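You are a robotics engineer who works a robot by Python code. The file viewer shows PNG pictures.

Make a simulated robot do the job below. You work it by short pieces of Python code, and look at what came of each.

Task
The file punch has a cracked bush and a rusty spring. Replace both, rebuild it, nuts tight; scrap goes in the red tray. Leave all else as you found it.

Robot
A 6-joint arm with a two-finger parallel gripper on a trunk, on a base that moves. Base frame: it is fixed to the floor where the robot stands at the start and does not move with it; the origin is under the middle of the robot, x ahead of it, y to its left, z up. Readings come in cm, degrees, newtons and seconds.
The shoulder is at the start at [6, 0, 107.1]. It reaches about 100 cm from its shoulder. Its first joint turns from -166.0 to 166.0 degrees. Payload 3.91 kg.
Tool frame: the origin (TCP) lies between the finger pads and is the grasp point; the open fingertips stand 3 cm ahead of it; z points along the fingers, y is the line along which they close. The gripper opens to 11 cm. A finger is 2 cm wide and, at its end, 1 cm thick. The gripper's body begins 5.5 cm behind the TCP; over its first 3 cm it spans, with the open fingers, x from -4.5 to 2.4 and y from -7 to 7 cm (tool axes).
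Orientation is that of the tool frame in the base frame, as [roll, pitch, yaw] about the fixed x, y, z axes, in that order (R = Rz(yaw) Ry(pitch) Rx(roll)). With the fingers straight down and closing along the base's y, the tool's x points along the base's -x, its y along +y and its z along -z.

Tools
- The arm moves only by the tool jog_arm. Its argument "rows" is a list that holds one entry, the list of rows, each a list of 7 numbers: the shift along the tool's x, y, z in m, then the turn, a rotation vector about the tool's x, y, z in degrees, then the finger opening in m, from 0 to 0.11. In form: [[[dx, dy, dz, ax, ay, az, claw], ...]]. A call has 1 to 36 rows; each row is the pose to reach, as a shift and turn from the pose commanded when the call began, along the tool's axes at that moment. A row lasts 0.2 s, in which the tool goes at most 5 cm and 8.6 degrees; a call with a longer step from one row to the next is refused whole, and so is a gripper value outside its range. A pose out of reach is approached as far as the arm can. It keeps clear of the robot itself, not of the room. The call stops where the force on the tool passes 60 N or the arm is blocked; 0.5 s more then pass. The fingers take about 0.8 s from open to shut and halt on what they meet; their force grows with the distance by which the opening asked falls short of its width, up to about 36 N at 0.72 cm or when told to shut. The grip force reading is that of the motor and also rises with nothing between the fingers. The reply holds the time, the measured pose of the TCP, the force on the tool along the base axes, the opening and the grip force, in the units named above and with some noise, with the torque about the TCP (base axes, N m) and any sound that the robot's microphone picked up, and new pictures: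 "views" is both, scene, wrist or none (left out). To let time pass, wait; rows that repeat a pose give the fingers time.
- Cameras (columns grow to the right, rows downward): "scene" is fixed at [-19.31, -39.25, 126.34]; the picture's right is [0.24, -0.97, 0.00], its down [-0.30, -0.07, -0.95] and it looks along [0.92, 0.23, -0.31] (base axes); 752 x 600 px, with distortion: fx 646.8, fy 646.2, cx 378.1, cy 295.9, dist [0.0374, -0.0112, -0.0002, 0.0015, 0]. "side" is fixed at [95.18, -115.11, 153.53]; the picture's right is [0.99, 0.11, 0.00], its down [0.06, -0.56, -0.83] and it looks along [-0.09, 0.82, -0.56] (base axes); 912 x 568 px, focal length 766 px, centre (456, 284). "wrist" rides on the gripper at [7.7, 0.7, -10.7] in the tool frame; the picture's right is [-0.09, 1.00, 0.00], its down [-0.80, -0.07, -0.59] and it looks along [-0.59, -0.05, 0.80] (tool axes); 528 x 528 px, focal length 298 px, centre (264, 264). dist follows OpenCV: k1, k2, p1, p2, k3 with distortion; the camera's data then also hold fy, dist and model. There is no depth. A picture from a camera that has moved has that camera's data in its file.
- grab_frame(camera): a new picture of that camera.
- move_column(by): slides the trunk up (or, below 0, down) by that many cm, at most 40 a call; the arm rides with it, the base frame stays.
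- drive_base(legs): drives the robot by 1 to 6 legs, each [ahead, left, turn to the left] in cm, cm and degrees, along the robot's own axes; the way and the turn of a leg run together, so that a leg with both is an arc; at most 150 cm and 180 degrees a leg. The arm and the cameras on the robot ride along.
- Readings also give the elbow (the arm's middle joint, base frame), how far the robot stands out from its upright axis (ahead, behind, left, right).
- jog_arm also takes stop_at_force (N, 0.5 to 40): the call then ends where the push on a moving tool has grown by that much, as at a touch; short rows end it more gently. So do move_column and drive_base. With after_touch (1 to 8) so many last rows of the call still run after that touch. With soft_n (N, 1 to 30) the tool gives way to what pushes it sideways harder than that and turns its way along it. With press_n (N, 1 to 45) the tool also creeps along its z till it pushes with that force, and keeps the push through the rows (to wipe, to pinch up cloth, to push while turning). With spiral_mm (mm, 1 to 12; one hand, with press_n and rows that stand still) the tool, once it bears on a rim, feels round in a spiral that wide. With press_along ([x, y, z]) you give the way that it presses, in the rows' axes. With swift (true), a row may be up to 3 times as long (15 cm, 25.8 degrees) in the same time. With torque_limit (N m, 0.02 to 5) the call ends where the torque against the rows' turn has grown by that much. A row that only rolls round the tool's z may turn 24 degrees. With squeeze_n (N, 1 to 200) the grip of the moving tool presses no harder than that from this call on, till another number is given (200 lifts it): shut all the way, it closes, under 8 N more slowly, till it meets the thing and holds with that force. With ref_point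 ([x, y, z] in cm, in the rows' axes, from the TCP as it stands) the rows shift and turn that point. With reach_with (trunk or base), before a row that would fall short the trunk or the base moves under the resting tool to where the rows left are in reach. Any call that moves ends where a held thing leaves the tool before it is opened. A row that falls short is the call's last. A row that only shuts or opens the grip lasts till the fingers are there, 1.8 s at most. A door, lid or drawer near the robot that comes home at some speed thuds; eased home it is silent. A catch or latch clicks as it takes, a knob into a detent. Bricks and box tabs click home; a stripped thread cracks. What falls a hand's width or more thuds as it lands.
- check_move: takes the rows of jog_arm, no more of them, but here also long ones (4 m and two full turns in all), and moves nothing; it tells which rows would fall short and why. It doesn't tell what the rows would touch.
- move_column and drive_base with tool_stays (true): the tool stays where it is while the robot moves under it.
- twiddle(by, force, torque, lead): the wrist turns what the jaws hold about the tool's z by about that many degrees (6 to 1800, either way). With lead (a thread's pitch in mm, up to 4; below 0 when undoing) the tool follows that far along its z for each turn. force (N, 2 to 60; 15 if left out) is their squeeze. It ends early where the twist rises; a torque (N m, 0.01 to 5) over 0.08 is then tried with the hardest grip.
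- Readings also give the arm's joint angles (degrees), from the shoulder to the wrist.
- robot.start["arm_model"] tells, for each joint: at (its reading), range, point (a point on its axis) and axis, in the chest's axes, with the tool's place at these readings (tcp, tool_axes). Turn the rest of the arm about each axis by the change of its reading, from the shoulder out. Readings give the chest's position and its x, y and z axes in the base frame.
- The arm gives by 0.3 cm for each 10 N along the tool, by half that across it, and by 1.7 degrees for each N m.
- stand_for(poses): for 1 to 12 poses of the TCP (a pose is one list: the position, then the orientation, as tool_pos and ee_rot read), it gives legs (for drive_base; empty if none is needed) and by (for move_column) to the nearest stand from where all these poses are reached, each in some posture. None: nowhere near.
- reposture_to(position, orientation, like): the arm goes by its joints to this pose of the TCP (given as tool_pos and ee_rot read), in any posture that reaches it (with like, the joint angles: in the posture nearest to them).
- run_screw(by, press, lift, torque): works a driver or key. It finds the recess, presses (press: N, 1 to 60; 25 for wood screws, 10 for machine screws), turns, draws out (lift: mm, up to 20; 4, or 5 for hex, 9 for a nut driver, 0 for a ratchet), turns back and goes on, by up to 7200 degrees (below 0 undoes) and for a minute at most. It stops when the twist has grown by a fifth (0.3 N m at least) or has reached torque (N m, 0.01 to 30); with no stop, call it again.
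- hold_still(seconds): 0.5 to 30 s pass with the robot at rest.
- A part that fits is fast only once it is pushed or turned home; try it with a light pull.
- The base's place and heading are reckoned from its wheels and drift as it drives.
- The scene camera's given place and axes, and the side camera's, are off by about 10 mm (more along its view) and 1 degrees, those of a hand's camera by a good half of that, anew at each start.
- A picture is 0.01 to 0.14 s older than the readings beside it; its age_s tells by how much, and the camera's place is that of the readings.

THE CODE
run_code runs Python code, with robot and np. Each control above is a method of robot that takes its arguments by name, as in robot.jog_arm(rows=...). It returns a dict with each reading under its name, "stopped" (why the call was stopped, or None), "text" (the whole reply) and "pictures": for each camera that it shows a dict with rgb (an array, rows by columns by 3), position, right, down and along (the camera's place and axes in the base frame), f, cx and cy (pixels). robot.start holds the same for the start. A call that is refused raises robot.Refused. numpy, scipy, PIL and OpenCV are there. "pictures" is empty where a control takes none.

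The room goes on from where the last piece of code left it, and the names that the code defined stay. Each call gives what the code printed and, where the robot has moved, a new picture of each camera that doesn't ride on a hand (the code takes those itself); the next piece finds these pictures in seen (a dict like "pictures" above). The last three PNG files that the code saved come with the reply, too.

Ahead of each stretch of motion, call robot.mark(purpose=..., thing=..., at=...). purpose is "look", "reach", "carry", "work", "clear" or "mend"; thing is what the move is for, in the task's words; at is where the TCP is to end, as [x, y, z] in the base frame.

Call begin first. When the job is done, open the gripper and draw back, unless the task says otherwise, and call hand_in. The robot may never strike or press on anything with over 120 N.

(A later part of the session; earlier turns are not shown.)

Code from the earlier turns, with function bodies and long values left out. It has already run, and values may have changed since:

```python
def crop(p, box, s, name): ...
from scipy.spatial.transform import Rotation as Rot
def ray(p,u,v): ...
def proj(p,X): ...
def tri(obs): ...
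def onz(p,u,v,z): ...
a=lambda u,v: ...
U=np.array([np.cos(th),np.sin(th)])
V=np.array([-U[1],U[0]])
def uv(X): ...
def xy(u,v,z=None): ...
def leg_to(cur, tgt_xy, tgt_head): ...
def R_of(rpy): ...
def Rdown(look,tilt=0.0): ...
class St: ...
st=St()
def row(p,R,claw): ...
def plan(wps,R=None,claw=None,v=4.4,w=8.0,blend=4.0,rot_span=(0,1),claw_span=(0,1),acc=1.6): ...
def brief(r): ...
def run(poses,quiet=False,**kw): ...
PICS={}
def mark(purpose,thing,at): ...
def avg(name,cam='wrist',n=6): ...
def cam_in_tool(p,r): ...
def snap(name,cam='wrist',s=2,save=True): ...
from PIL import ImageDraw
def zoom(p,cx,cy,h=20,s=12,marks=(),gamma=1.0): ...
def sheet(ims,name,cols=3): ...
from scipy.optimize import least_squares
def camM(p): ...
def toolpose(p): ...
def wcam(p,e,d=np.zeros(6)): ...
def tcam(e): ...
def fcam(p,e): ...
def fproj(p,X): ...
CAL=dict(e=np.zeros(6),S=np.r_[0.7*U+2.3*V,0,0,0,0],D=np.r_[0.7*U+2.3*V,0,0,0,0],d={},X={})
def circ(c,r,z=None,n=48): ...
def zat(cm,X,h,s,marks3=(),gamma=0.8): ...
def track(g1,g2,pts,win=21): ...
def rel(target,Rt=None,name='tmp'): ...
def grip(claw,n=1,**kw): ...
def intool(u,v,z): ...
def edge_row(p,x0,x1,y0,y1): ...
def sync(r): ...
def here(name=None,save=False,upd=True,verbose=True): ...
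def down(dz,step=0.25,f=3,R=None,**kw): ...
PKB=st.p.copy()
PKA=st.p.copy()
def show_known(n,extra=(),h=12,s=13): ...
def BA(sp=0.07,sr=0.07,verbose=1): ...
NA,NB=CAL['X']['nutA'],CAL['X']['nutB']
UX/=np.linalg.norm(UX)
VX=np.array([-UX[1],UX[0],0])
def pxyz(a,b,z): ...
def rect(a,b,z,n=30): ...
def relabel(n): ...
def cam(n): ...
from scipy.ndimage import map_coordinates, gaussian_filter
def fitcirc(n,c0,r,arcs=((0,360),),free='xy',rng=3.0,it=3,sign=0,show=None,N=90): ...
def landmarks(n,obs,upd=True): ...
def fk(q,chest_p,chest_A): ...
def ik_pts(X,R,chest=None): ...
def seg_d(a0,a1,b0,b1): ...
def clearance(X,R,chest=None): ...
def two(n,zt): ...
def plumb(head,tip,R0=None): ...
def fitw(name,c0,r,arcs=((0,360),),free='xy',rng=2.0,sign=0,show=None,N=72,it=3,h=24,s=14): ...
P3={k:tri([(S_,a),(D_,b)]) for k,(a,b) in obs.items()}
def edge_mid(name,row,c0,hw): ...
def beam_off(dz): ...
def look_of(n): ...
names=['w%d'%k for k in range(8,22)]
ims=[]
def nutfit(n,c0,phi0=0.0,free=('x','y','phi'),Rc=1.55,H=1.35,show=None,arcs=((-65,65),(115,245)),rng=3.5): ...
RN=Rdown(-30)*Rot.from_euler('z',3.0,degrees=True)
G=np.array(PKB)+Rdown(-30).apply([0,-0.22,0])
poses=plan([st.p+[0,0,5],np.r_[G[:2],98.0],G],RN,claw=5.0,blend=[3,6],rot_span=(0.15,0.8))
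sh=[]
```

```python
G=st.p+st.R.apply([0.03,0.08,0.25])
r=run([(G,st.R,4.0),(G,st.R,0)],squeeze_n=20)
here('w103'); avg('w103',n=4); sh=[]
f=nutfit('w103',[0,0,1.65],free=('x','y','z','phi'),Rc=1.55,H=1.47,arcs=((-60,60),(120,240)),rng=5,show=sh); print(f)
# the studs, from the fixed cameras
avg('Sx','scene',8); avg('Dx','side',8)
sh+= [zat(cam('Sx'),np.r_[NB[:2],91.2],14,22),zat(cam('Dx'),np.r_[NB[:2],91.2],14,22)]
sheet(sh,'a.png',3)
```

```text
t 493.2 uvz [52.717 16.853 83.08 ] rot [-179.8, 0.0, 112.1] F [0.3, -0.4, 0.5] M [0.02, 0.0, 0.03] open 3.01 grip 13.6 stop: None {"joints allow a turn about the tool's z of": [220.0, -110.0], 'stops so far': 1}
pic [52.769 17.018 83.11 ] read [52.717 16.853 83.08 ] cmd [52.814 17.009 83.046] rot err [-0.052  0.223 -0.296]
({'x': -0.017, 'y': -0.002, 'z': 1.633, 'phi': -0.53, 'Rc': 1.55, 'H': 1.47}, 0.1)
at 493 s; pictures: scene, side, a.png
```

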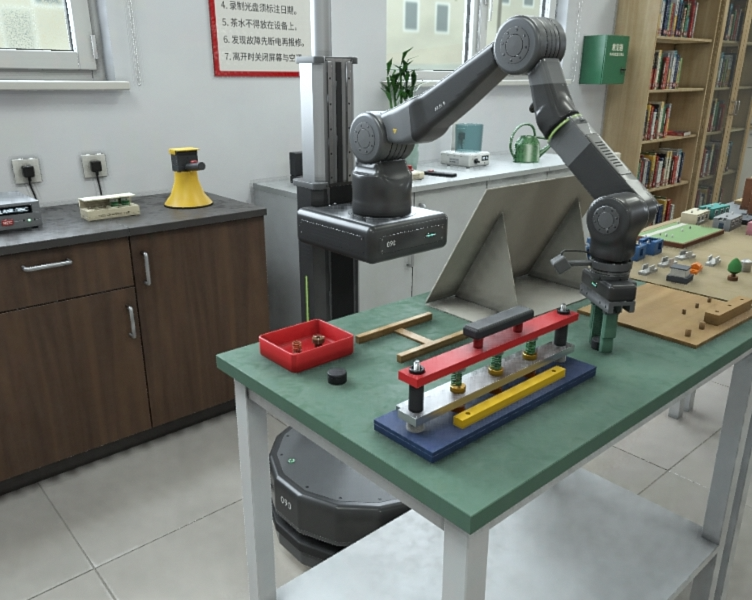

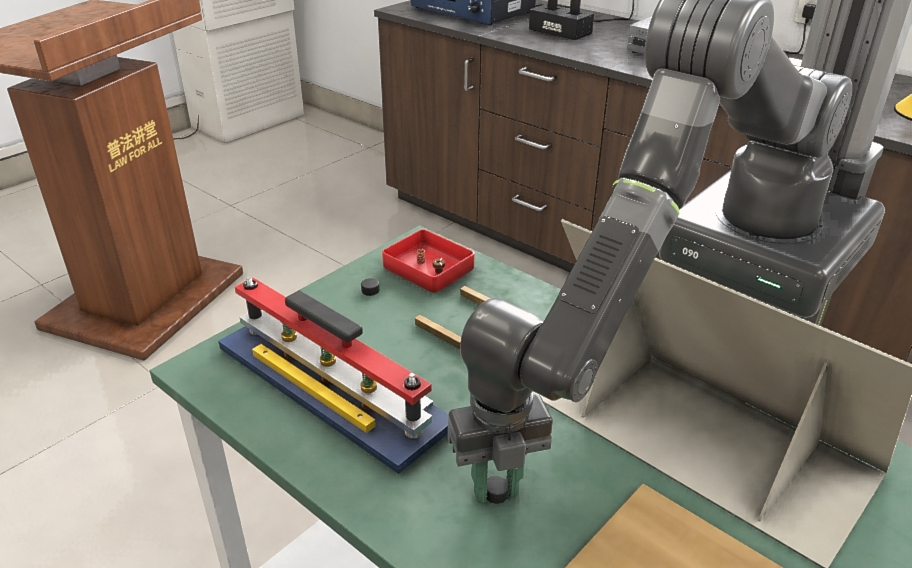

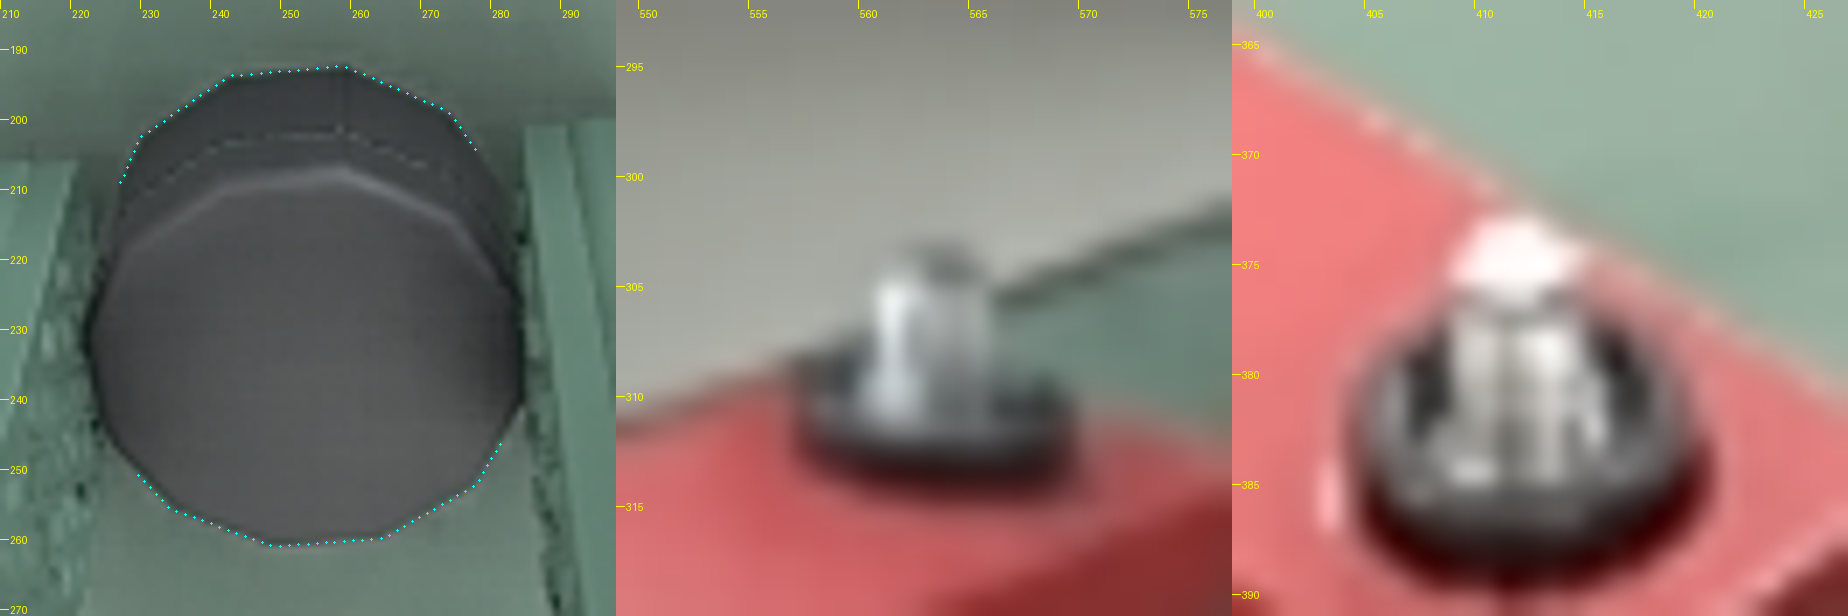

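```python
STB,e=tri([(cam('Sx'),(563.5,303.7)),(cam('Dx'),(411.8,374.0))]); print('stud B top',uv(STB),e)
RT=Rdown(0)
T=np.r_[0.5*(STB[:2]+NB[:2]),96.2]
poses=plan([np.r_[st.p[:2],98.2],np.r_[T[:2],98.2],T],RT,blend=[6,1.9],rot_span=(0.3,0.9),v=3.8)
print([tuple(map(float,uv(q[0]).round(1))) for q in poses])
mark('carry','nut',np.r_[T[:2],94.7])
r=run(poses)
here('w104'); avg('w104',n=4); avg('Sx','scene',8); avg('Dx','side',8); sh=[]
f=nutfit('w104',[0,0,1.65],free=('x','y','z','phi'),Rc=1.55,H=1.47,arcs=((-60,60),(120,240)),rng=3); print(f)
zs=st.p[2]-90.53
print('sleeve',fitcirc('w104',[0,0,zs],0.92,arcs=((-65,65),),free='xy',rng=2,show=sh))
sh+= [zoom(PICS['w104'],255,195,20,17,gamma=0.7),zat(cam('Sx'),np.r_[NB[:2],92.5],20,17),zat(cam('Dx'),np.r_[NB[:2],92.5],20,17)]
sheet(sh,'a.png',2)
```

```text
stud B top [39.137 16.544 91.612] [0.03, 0.03]
[(52.8, 17.0, 83.9), (52.8, 17.0, 86.1), (52.8, 17.0, 89.6), (52.7, 17.0, 93.3), (51.4, 17.0, 96.6), (48.1, 16.9, 98.1), (44.5, 16.7, 98.2), (41.0, 16.6, 98.2), (39.3, 16.6, 97.0), (39.2, 16.6, 96.2)]
t 495.7 uvz [38.863 16.741 96.25 ] rot [-180.0, 0.2, 145.2] F [-0.6, -0.3, -1.3] M [0.01, 0.0, 0.0] open 2.97 grip 17.5 stop: None {"joints allow a turn about the tool's z of": [270.0, -70.0], 'stops so far': 1}
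pic [39.033 16.563 96.278] read [38.863 16.741 96.25 ] cmd [39.177 16.58  96.2  ] rot err [-0.184 -0.115 -0.318]
({'x': -0.037, 'y': -0.004, 'z': 1.663, 'phi': -0.539, 'Rc': 1.55, 'H': 1.47}, 0.13)
sleeve (array([ 0.089, -0.141,  5.683]), 0.92, 0.1890860107599407)
at 496 s; pictures: scene, side, a.png
```

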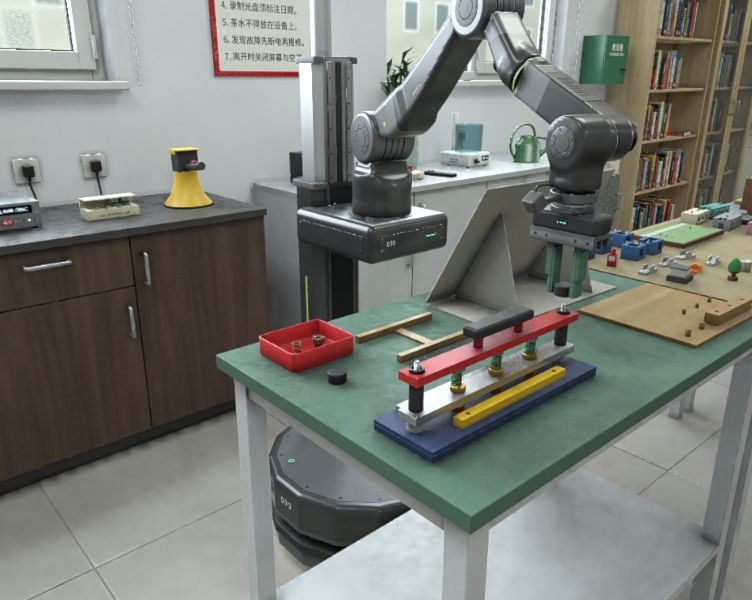

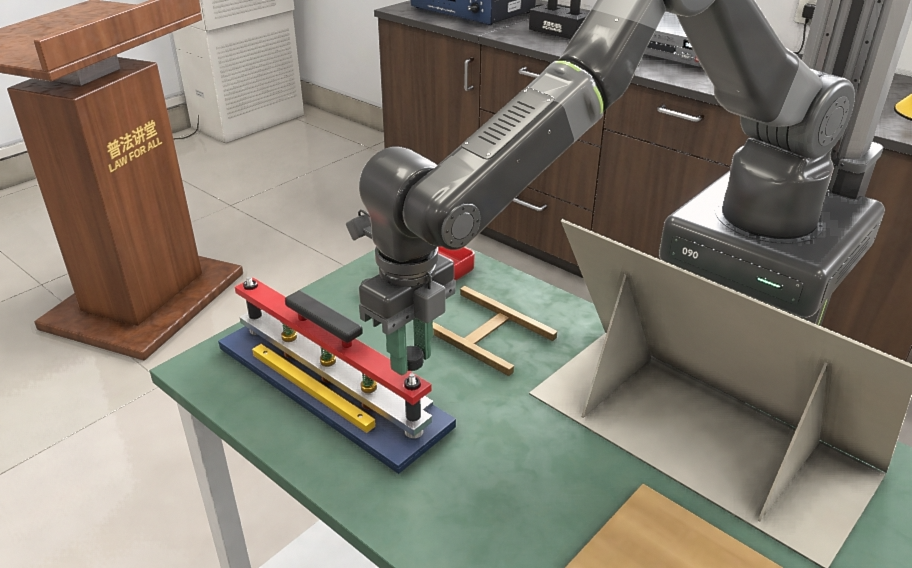

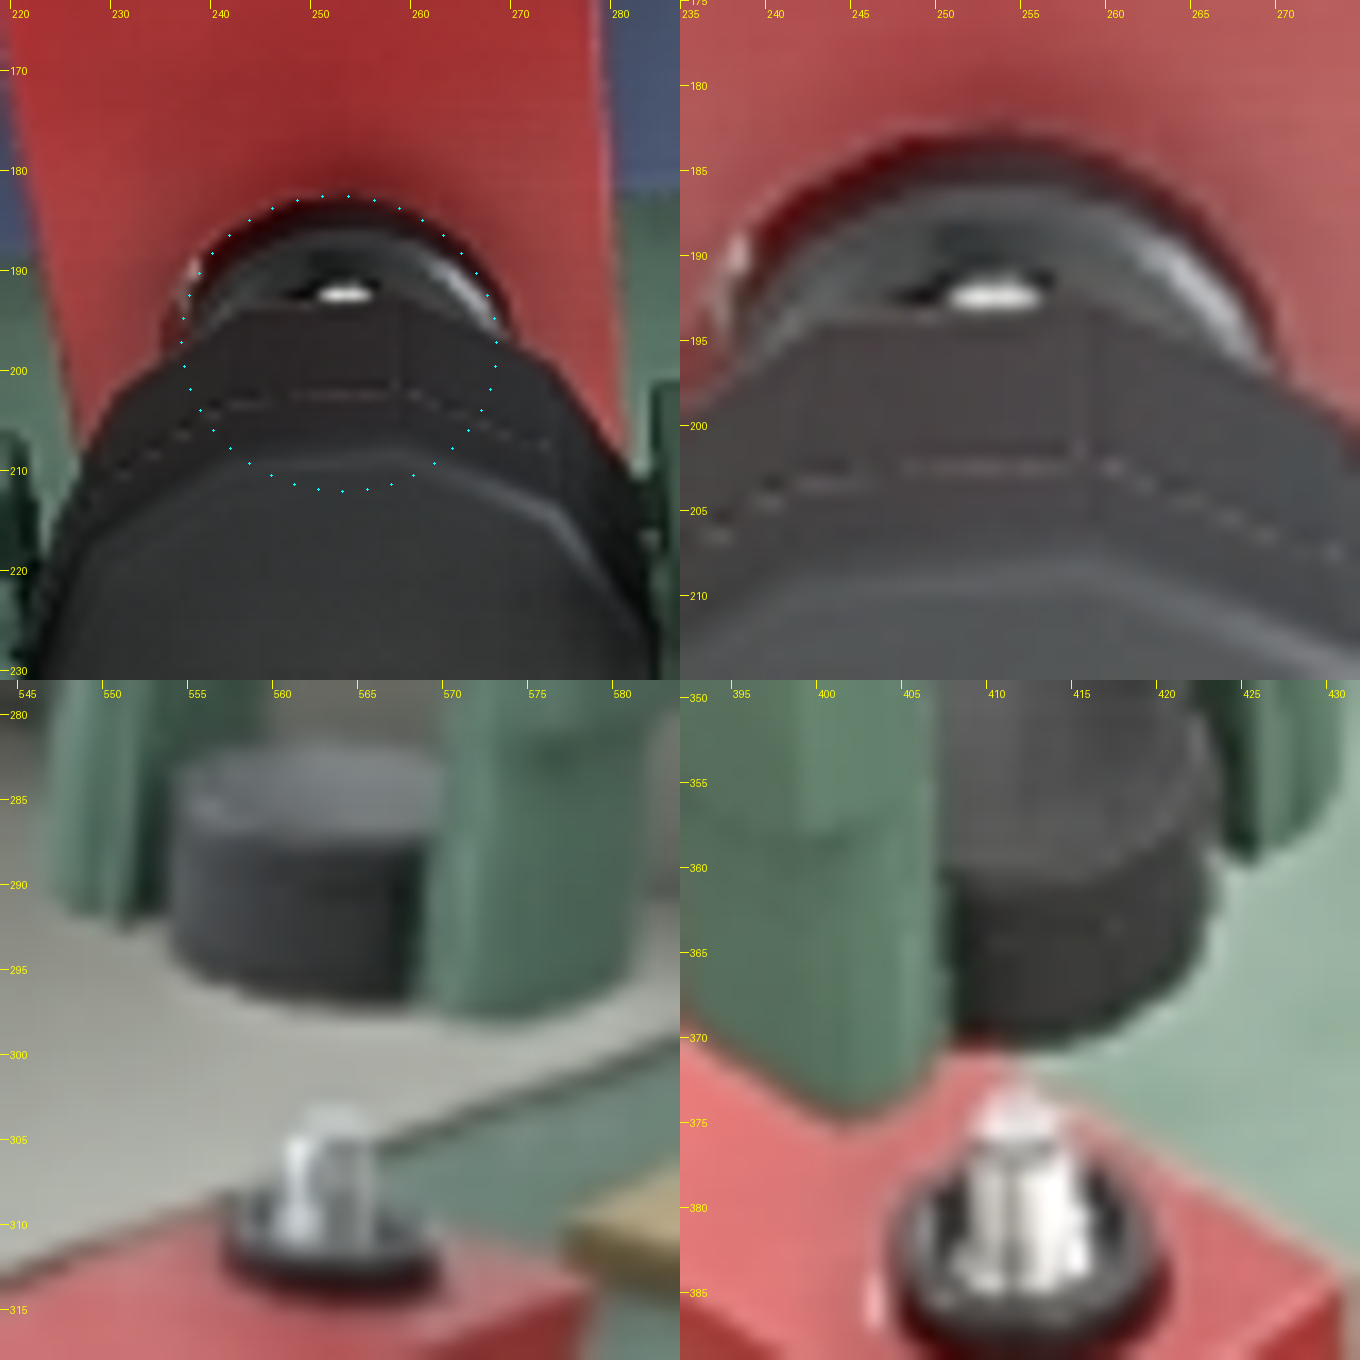

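```python
sh=[]
print('beam hole',fitcirc('w104',[-0.15,-0.15,96.25-90.05],1.03,arcs=((-65,65),),free='xy',rng=1.5,sign=1,show=sh))
print('sleeve top',fitcirc('w104',[-0.15,-0.15,96.25-90.48],0.92,arcs=((-45,45),),free='xy',rng=1.2,sign=-1,show=sh))
nb=np.r_[st.p[:2],93.1]
fS=fitw('Sx',nb,1.53,arcs=((-80,25),),free='xy',rng=1.5,sign=1)
def fit2(c0,r,specs,free='xyz'):
    # joint fit with an arc of its own for each camera
    par=np.array(c0,float); O=[]
    for it in range(3):
        O=[]
        for n,(a,b) in specs:
            cm=cam(n); v=np.array(cm['position'])-par; t=np.arctan2(v[1],v[0])+np.radians(np.arange(a,b,4)); img=gaussian_filter(PICS[n]['rgb'].astype(float),(0.4,0.4,0))
            f=lambda p,t=t,dr=0,cm=cm: fproj(cm,p+np.stack([(r+dr)*np.cos(t),(r+dr)*np.sin(t),0*t],1))
            P_=f(par); T_=f(par,t+0.01)-f(par,t-0.01); Nn=np.stack([T_[:,1],-T_[:,0]],1); Nn/=np.linalg.norm(Nn,axis=1)[:,None]; Nn*=np.sign(((f(par,t,0.05)-P_)*Nn).sum(1))[:,None]
            s_=np.arange(-2.0,2.01,0.1); Q=P_[:,None]+s_[None,:,None]*Nn[:,None]
            val=np.stack([map_coordinates(img[...,ch],[Q[...,1]-0.5,Q[...,0]-0.5],order=3) for ch in range(3)],-1); g=(val[:,10:]-val[:,:-10]).mean(2)
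            O.append((f,P_+s_[5:-5][g.argmax(1)][:,None]*Nn,Nn,cm))
        par=least_squares(lambda p:np.concatenate([((f(p)-E)*Nn).sum(1) for f,E,Nn,_ in O]),par,loss='cauchy',f_scale=0.3).x
    return par,[zoom(cm,*f(par).mean(0),20,17,[f(par)]) for f,E,Nn,cm in O]
c,ims=fit2(nb,1.53,[('Sx',(-88,20)),('Dx',(-15,80))]); print('nut bottom',uv(c),'stud',uv(STB),'sleeve',uv(P3['axB']))
sheet(sh+ims,'a.png',2)
```

```text
beam hole (array([-0.226, -0.152,  6.2  ]), 1.03, 0.09191699705376782)
sleeve top (array([-0.13 , -0.132,  5.77 ]), 0.92, 0.1829447879041498)
nut bottom [38.907 16.639 93.219] stud [39.137 16.544 91.612] sleeve [39.236 16.479]
at 496 s; pictures: a.png
```

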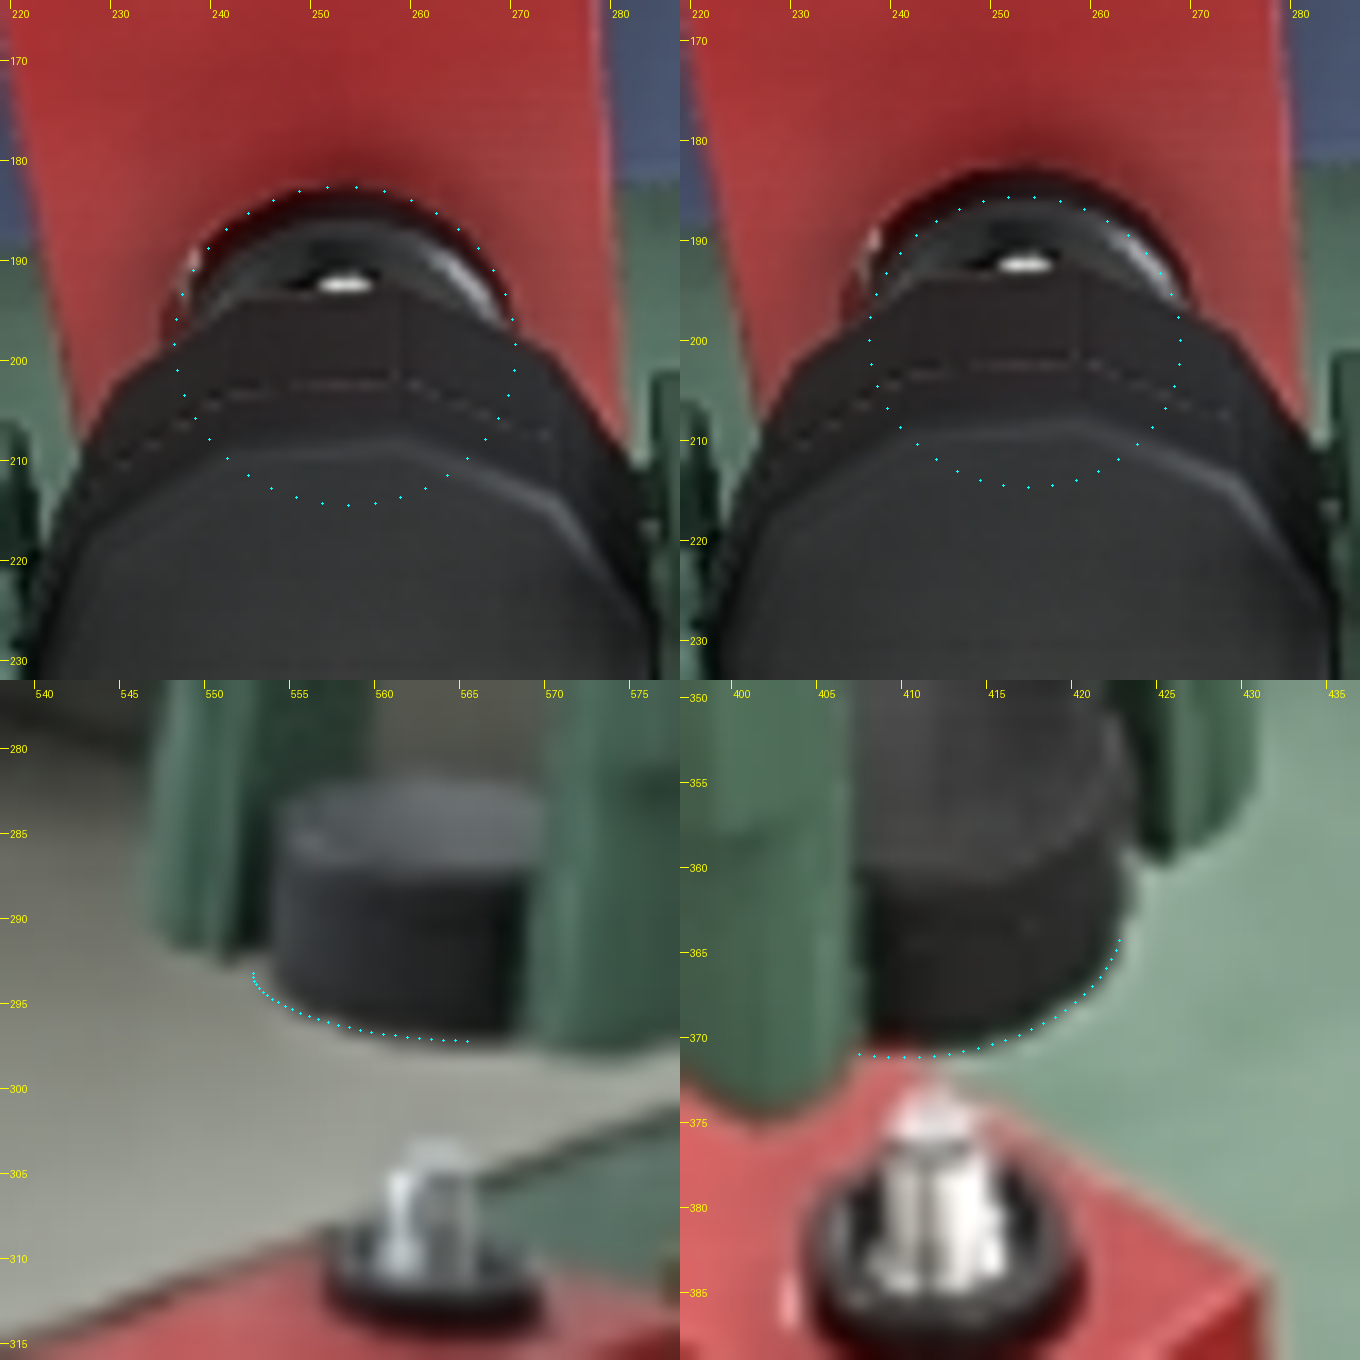

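```python
p0=st.p+0.14*UX-0.09*VX
r=run([(p0-[0,0,dz],st.R,0) for dz in [0.3,0.6,0.9,1.15]+list(np.arange(1.3,2.4,0.12))],stop_at_force=3)
here('w105'); avg('w105',n=4); avg('Sx','scene',8); avg('Dx','side',8); sh=[]
f=nutfit('w105',[0,0,1.65],free=('x','y','z','phi'),Rc=1.55,H=1.47,arcs=((-60,60),(120,240)),rng=3); print(f)
print('beam hole',fitcirc('w105',[-0.1,0,st.p[2]-90.05],1.03,arcs=((-35,35),),free='xy',rng=1.5,sign=1,show=sh))
sh+= [zoom(PICS['w12'],255,205,34,10,gamma=0.7),zat(cam('Sx'),np.r_[NB[:2],92.0],20,17),zat(cam('Dx'),np.r_[NB[:2],92.0],20,17)]
sheet(sh,'a.png',2)
```

```text
t 498.4 uvz [39.278 16.493 94.44 ] rot [179.9, 0.2, 145.1] F [-0.1, 0.6, -1.6] M [0.03, 0.0, 0.02] open 2.97 grip 17.5 stop: stopped in row 11: the force on the tool changed by as much as was asked; the commanded pose now lies on the row's line, as far along as the tool got {"joints allow a turn about the tool's z of": [270.0, -70.0], 'stops so far': 1, 'stopped in row 11': "the force on the tool changed by as much as was asked; the commanded pose now lies on the row's line, as far along as the tool got"}
pic [39.301 16.399 94.56 ] read [39.278 16.493 94.44 ] cmd [39.278 16.493 94.44 ] rot err [-0.017  0.066 -0.109]
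({'x': -0.051, 'y': -0.007, 'z': 1.685, 'phi': -0.528, 'Rc': 1.55, 'H': 1.47}, 0.12)
beam hole (array([ 0.016, -0.004,  4.42 ]), 1.03, 0.10198851347237467)
at 498 s; pictures: scene, side, a.png
```

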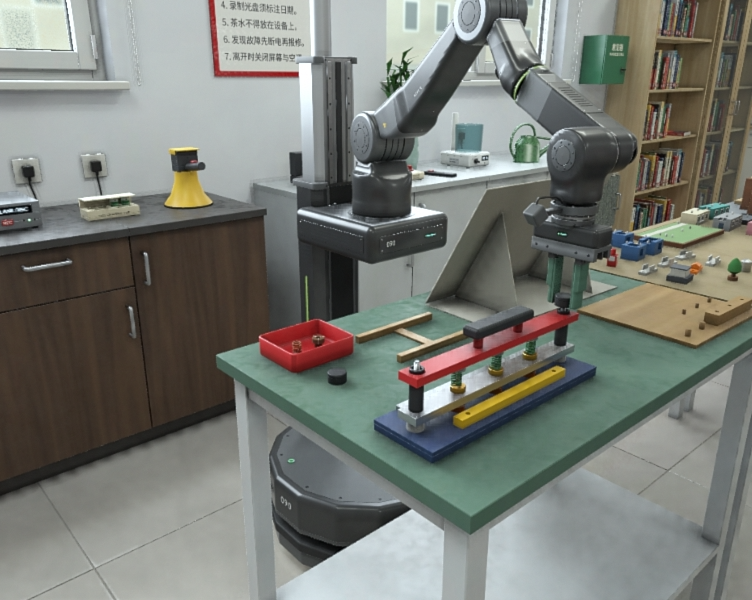

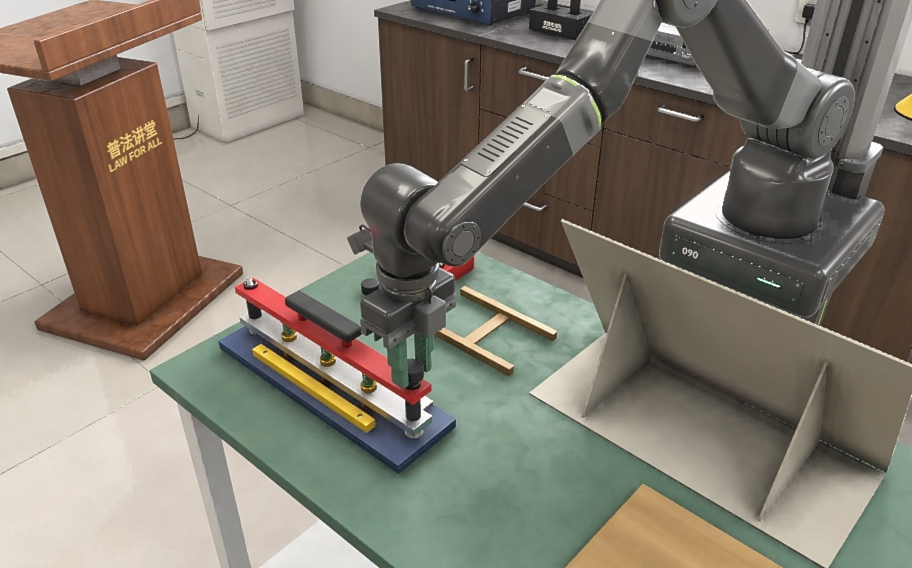

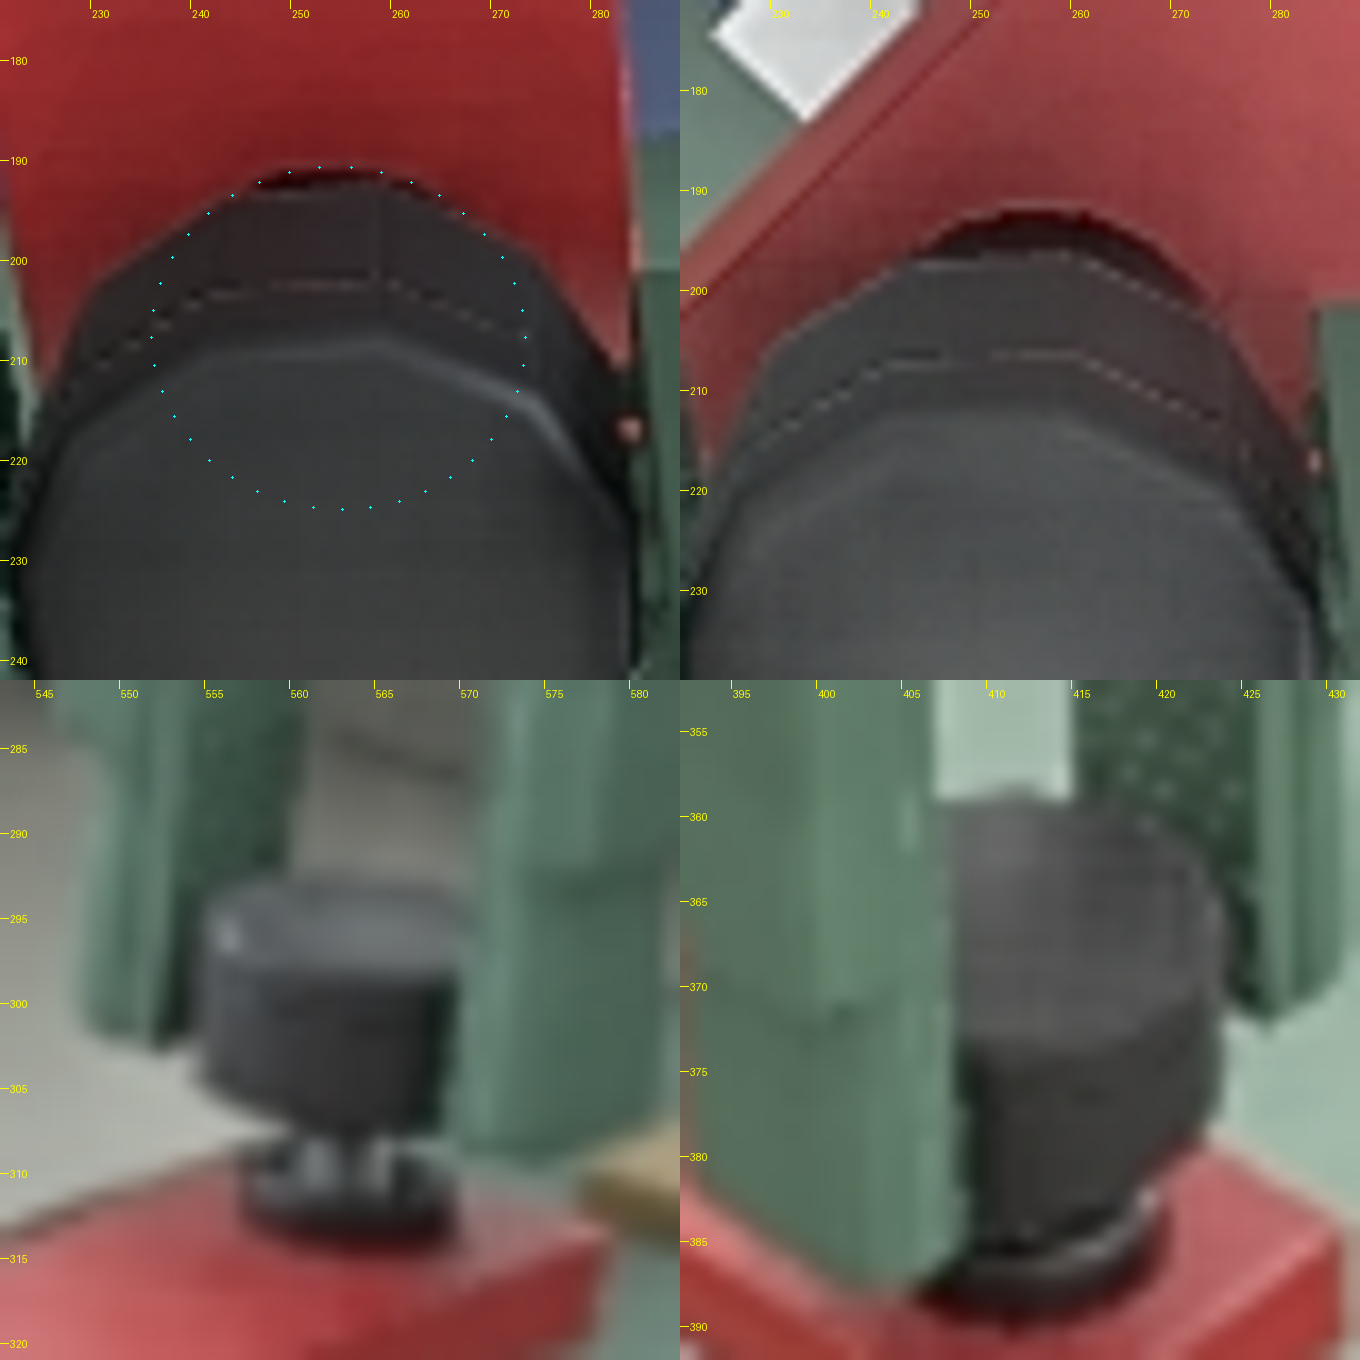

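```python
mark('work','nut',np.r_[st.p[:2],93.8])
r=run([(st.p,st.R,0)]*3,press_n=3)
z0=r['tool_pos'][2]
r=robot.twiddle(by=1800,force=15,torque=0.25,lead=1.35); sync(r); st.claw=r['opening']; brief(r); print(r['text'][-600:])
here('w106'); avg('w106',n=4); avg('Sx','scene',8); avg('Dx','side',8); sh=[]
f=nutfit('w106',[0,0,1.65],free=('x','y','z','phi'),Rc=1.55,H=1.47,arcs=((-60,60),(100,260)),rng=4,show=sh); print(f,'nut top z',st.p[2]-f[0]['z'])
sh+= [zat(cam('Sx'),np.r_[NB[:2],92.0],20,15),zat(cam('Dx'),np.r_[NB[:2],92.0],20,15)]
sheet(sh,'a.png',3)
```

```text
t 499.1 uvz [39.239 16.514 94.21 ] rot [179.9, 0.2, 145.1] F [-0.2, 2.5, 0.9] M [0.07, -0.02, 0.03] open 2.95 grip 17.5 stop: None {'mean force': [0.48, 2.09, 0.6], "joints allow a turn about the tool's z of": [270.0, -70.0], 'stops so far': 1}
t 561.0 uvz [39.139 16.518 93.96 ] rot [179.1, 0.4, -104.9] F [-0.5, -0.2, -0.1] M [-0.03, 0.01, 0.0] open 4.61 grip 0.0 stop: None {'mean force': [0.09, -0.35, 0.02], 'stops so far': 1, 'fingers rolled': 1150.0, 'strokes': 7}
clock: 561.0
tool_pos: [83.1, -43.71, 93.96]
ee_rot: [179.1, 0.4, -104.9]
force: [-0.5, -0.2, -0.1]
mean force: [0.09, -0.35, 0.02]
moment: [-0.03, 0.01, 0.0]
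opening: 4.61
grip_force: 0.0
joint angles: [9.9, 63.4, 0.0, 54.9, -1.1, 61.6, 151.6]
elbow: [108.82, -27.05, 135.55]
trunk travel left (down, up): [-53.7, 0.3]
robot x, y, heading: [137.18, 3.96, -124.0]
stands out: [79.8, 28.0, 28.0, 28.0]
chest position: [136.92, 3.94, 112.14]
chest axes: [[-0.5588, -0.8293, -0.002], [0.8293, -0.5588, 0.0005], [-0.0015, -0.0013, 1.0]]
stops so far: 1
fingers rolled: 1150.0
strokes: 7
pic [39.303 16.525 94.021] read [39.139 16.518 93.96 ] cmd [39.139 16.518 93.96 ] rot err [-0.105 -0.006 -0.069]
({'x': -0.081, 'y': -0.003, 'z': 1.817, 'phi': -0.563, 'Rc': 1.55, 'H': 1.47}, 0.2) nut top z 92.15816149800351
at 561 s; pictures: scene, side, a.png
```

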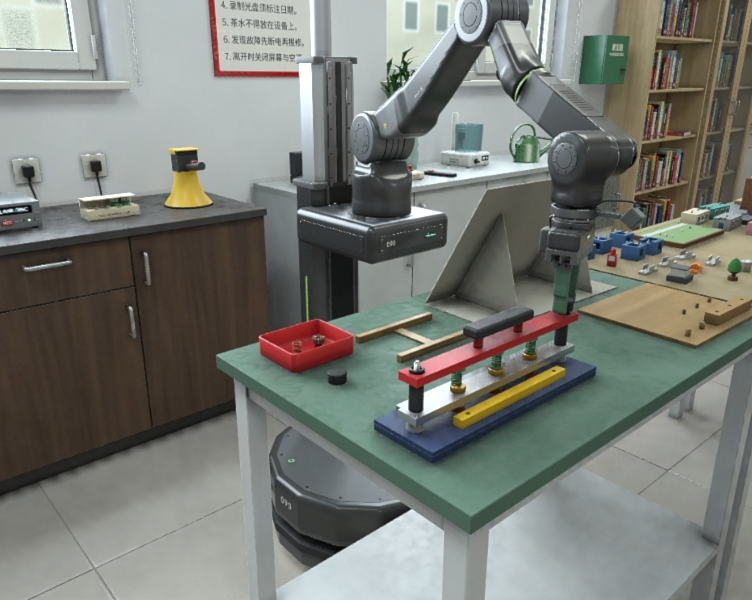

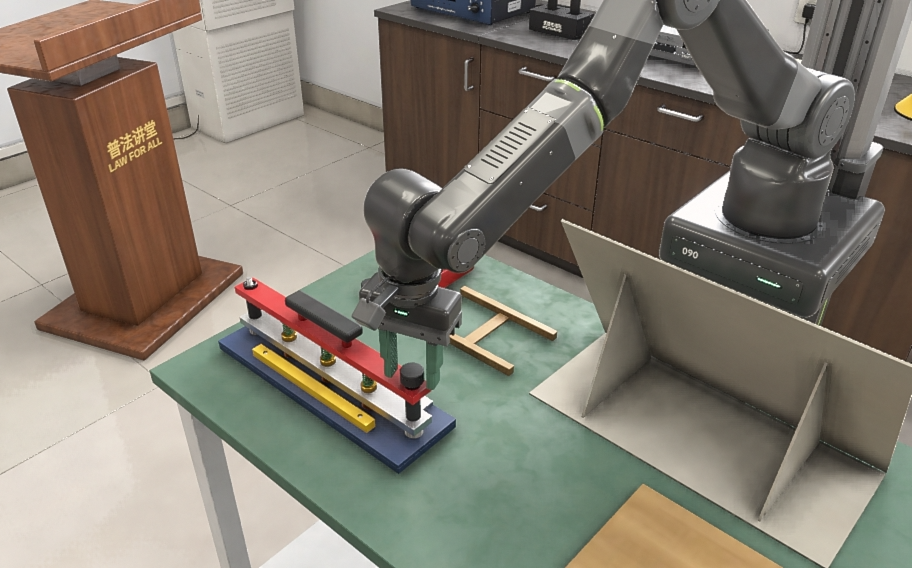

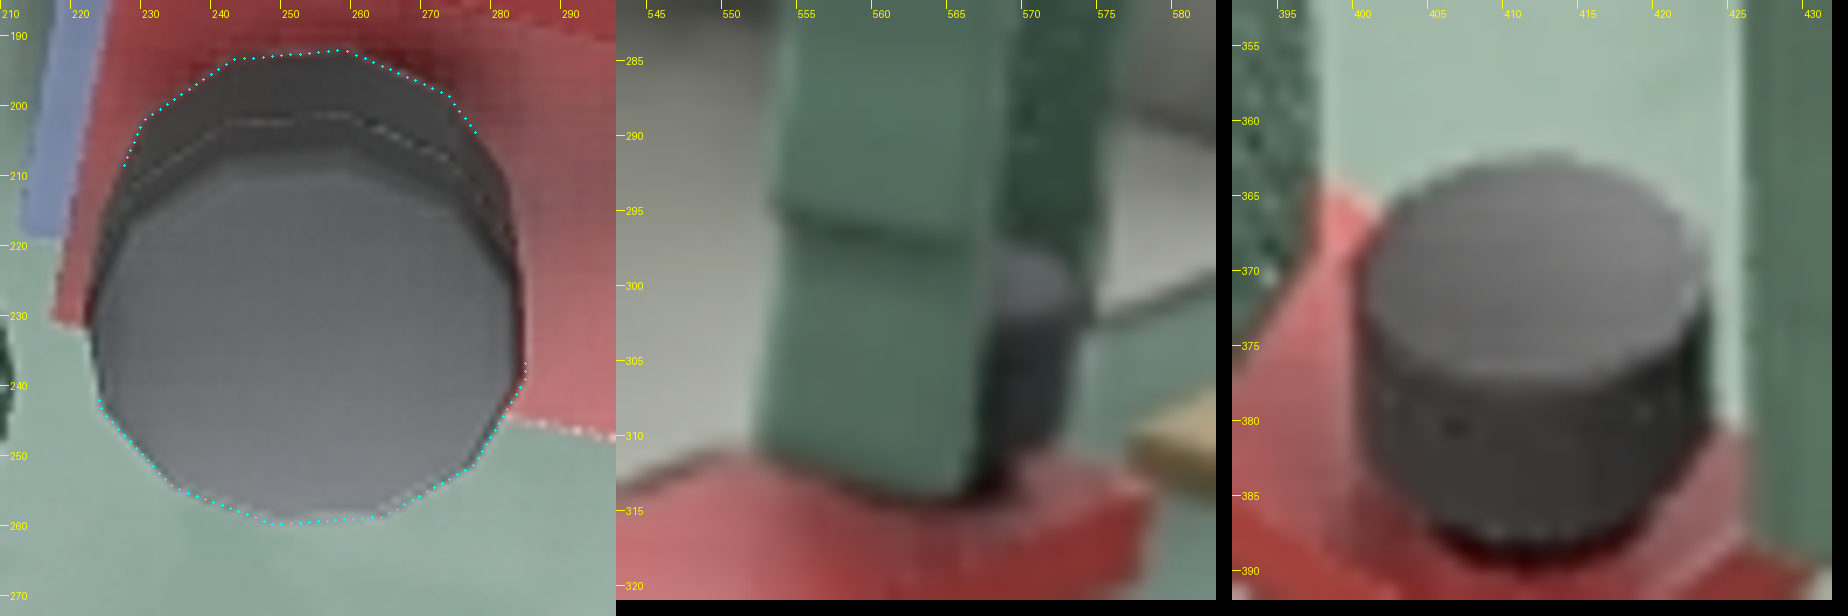

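```python
r=robot.twiddle(by=900,force=15,torque=0.25,lead=1.35); sync(r); st.claw=r['opening']; brief(r); print(r['text'][:300],'...',r['text'][-300:])
here('w107'); avg('w107',n=4); avg('Sx','scene',8); avg('Dx','side',8); sh=[]
f=nutfit('w107',[0,0,1.8],free=('x','y','z','phi'),Rc=1.55,H=1.47,arcs=((-60,60),(100,260)),rng=4,show=sh); print(f,'nut top z',st.p[2]-f[0]['z'])
sh+= [zat(cam('Sx'),np.r_[NB[:2],92.0],20,15),zat(cam('Dx'),np.r_[NB[:2],92.0],20,15)]
sheet(sh,'a.png',3)
```

```text
t 603.6 uvz [39.277 16.565 93.93 ] rot [-179.1, 0.3, 0.2] F [-1.1, 0.3, -0.4] M [0.01, -0.03, 0.01] open 4.58 grip 0.0 stop: the twist at the wrist rose to the torque asked for {'mean force': [0.2, 0.5, -0.05], 'stops so far': 1, 'fingers rolled': 311.0, 'strokes': 5}
clock: 603.6
tool_pos: [83.24, -43.75, 93.93]
ee_rot: [-179.1, 0.3, 0.2]
force: [-1.1, 0.3, -0.4]
mean force: [0.2, 0.5, -0.05]
moment: [0.01, -0.03, 0.01]
opening: 4.58
grip_force: 0.0
joint angles: [9.8, 63.6, 0.0, 54.4, -1.1, 62.3, 46.5]
elbow: [108.73, -27.35, 135.49]
trunk travel left (down, up ... 137.18, 3.96, -124.0]
stands out: [75.8, 28.0, 28.0, 28.0]
chest position: [136.92, 3.94, 112.14]
chest axes: [[-0.5588, -0.8293, -0.002], [0.8293, -0.5588, 0.0005], [-0.0015, -0.0013, 1.0]]
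stops so far: 1
fingers rolled: 311.0
strokes: 5
stopped: the twist at the wrist rose to the torque asked for
pic [39.436 16.702 93.902] read [39.277 16.565 93.93 ] cmd [39.277 16.565 93.93 ] rot err [-0.004  0.063 -0.012]
({'x': -0.141, 'y': -0.046, 'z': 1.863, 'phi': -10.332, 'Rc': 1.55, 'H': 1.47}, 0.11) nut top z 92.06003473329713
at 604 s; pictures: scene, side, a.png
```

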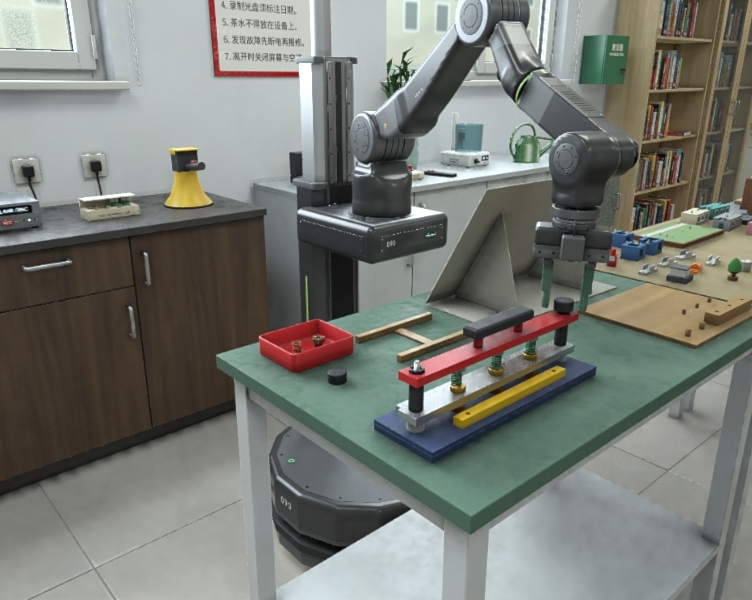

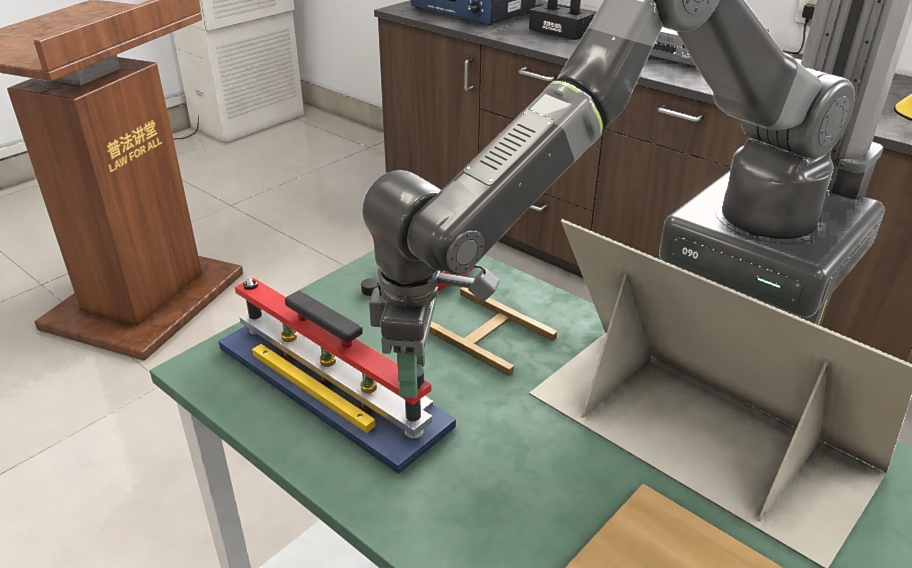

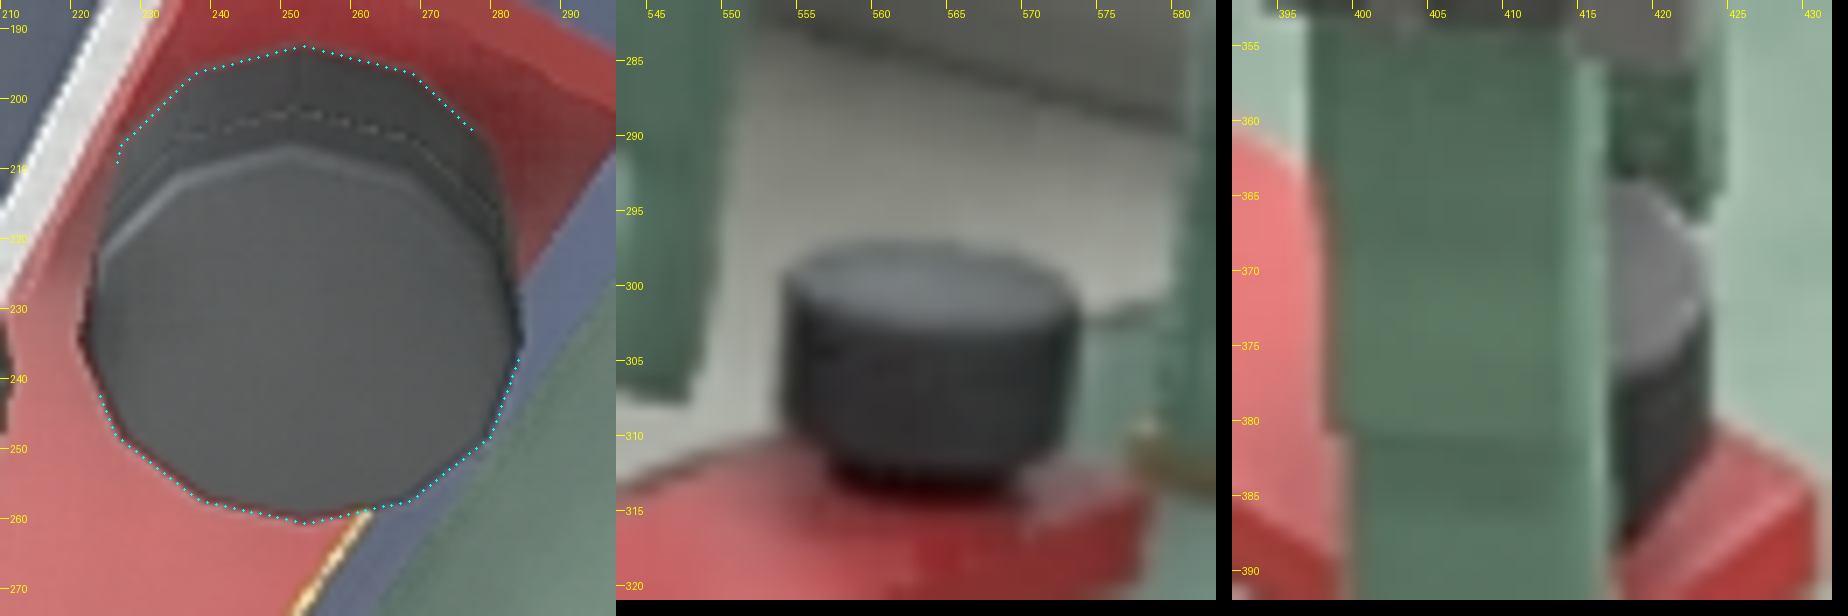

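```python
ee=lambda R:[float(a) for a in R.as_euler('xyz',degrees=True)]
print('from here:',robot.stand_for(poses=[[*map(float,np.r_[NA[:2],z]),*ee(Rdown(-90))] for z in (93.8,97.5)]))
mark('clear','nut',st.p+[0,0,5])
r=run(plan([st.p+[0,0,5.2]],st.R,claw=5.0))
sheet([zat(cam(n),np.r_[NB[:2],91.5],16,18) for n in ('S0','Sx')],'b.png',2)
avg('Sx','scene',8); avg('Dx','side',8)
sheet([zat(cam(n),np.r_[NB[:2],91.5],16,18) for n in ('S0','Sx','D0','Dx')],'b.png',2)
```

```text
from here: {'stopped': None, 'text': 'legs: [[15.0, -82.5, 0.0]]\nby: 0.0', 'legs': [[15.0, -82.5, 0.0]], 'by': 0.0, 'pictures': {}}
t 605.4 uvz [39.249 16.534 98.9  ] rot [-179.1, 0.2, 0.2] F [-0.5, 0.6, -0.3] M [-0.01, 0.0, 0.02] open 5.01 grip 0.1 stop: None {"joints allow a turn about the tool's z of": [120.0, -210.0], 'stops so far': 1}
at 605 s; pictures: scene, side, b.png
```

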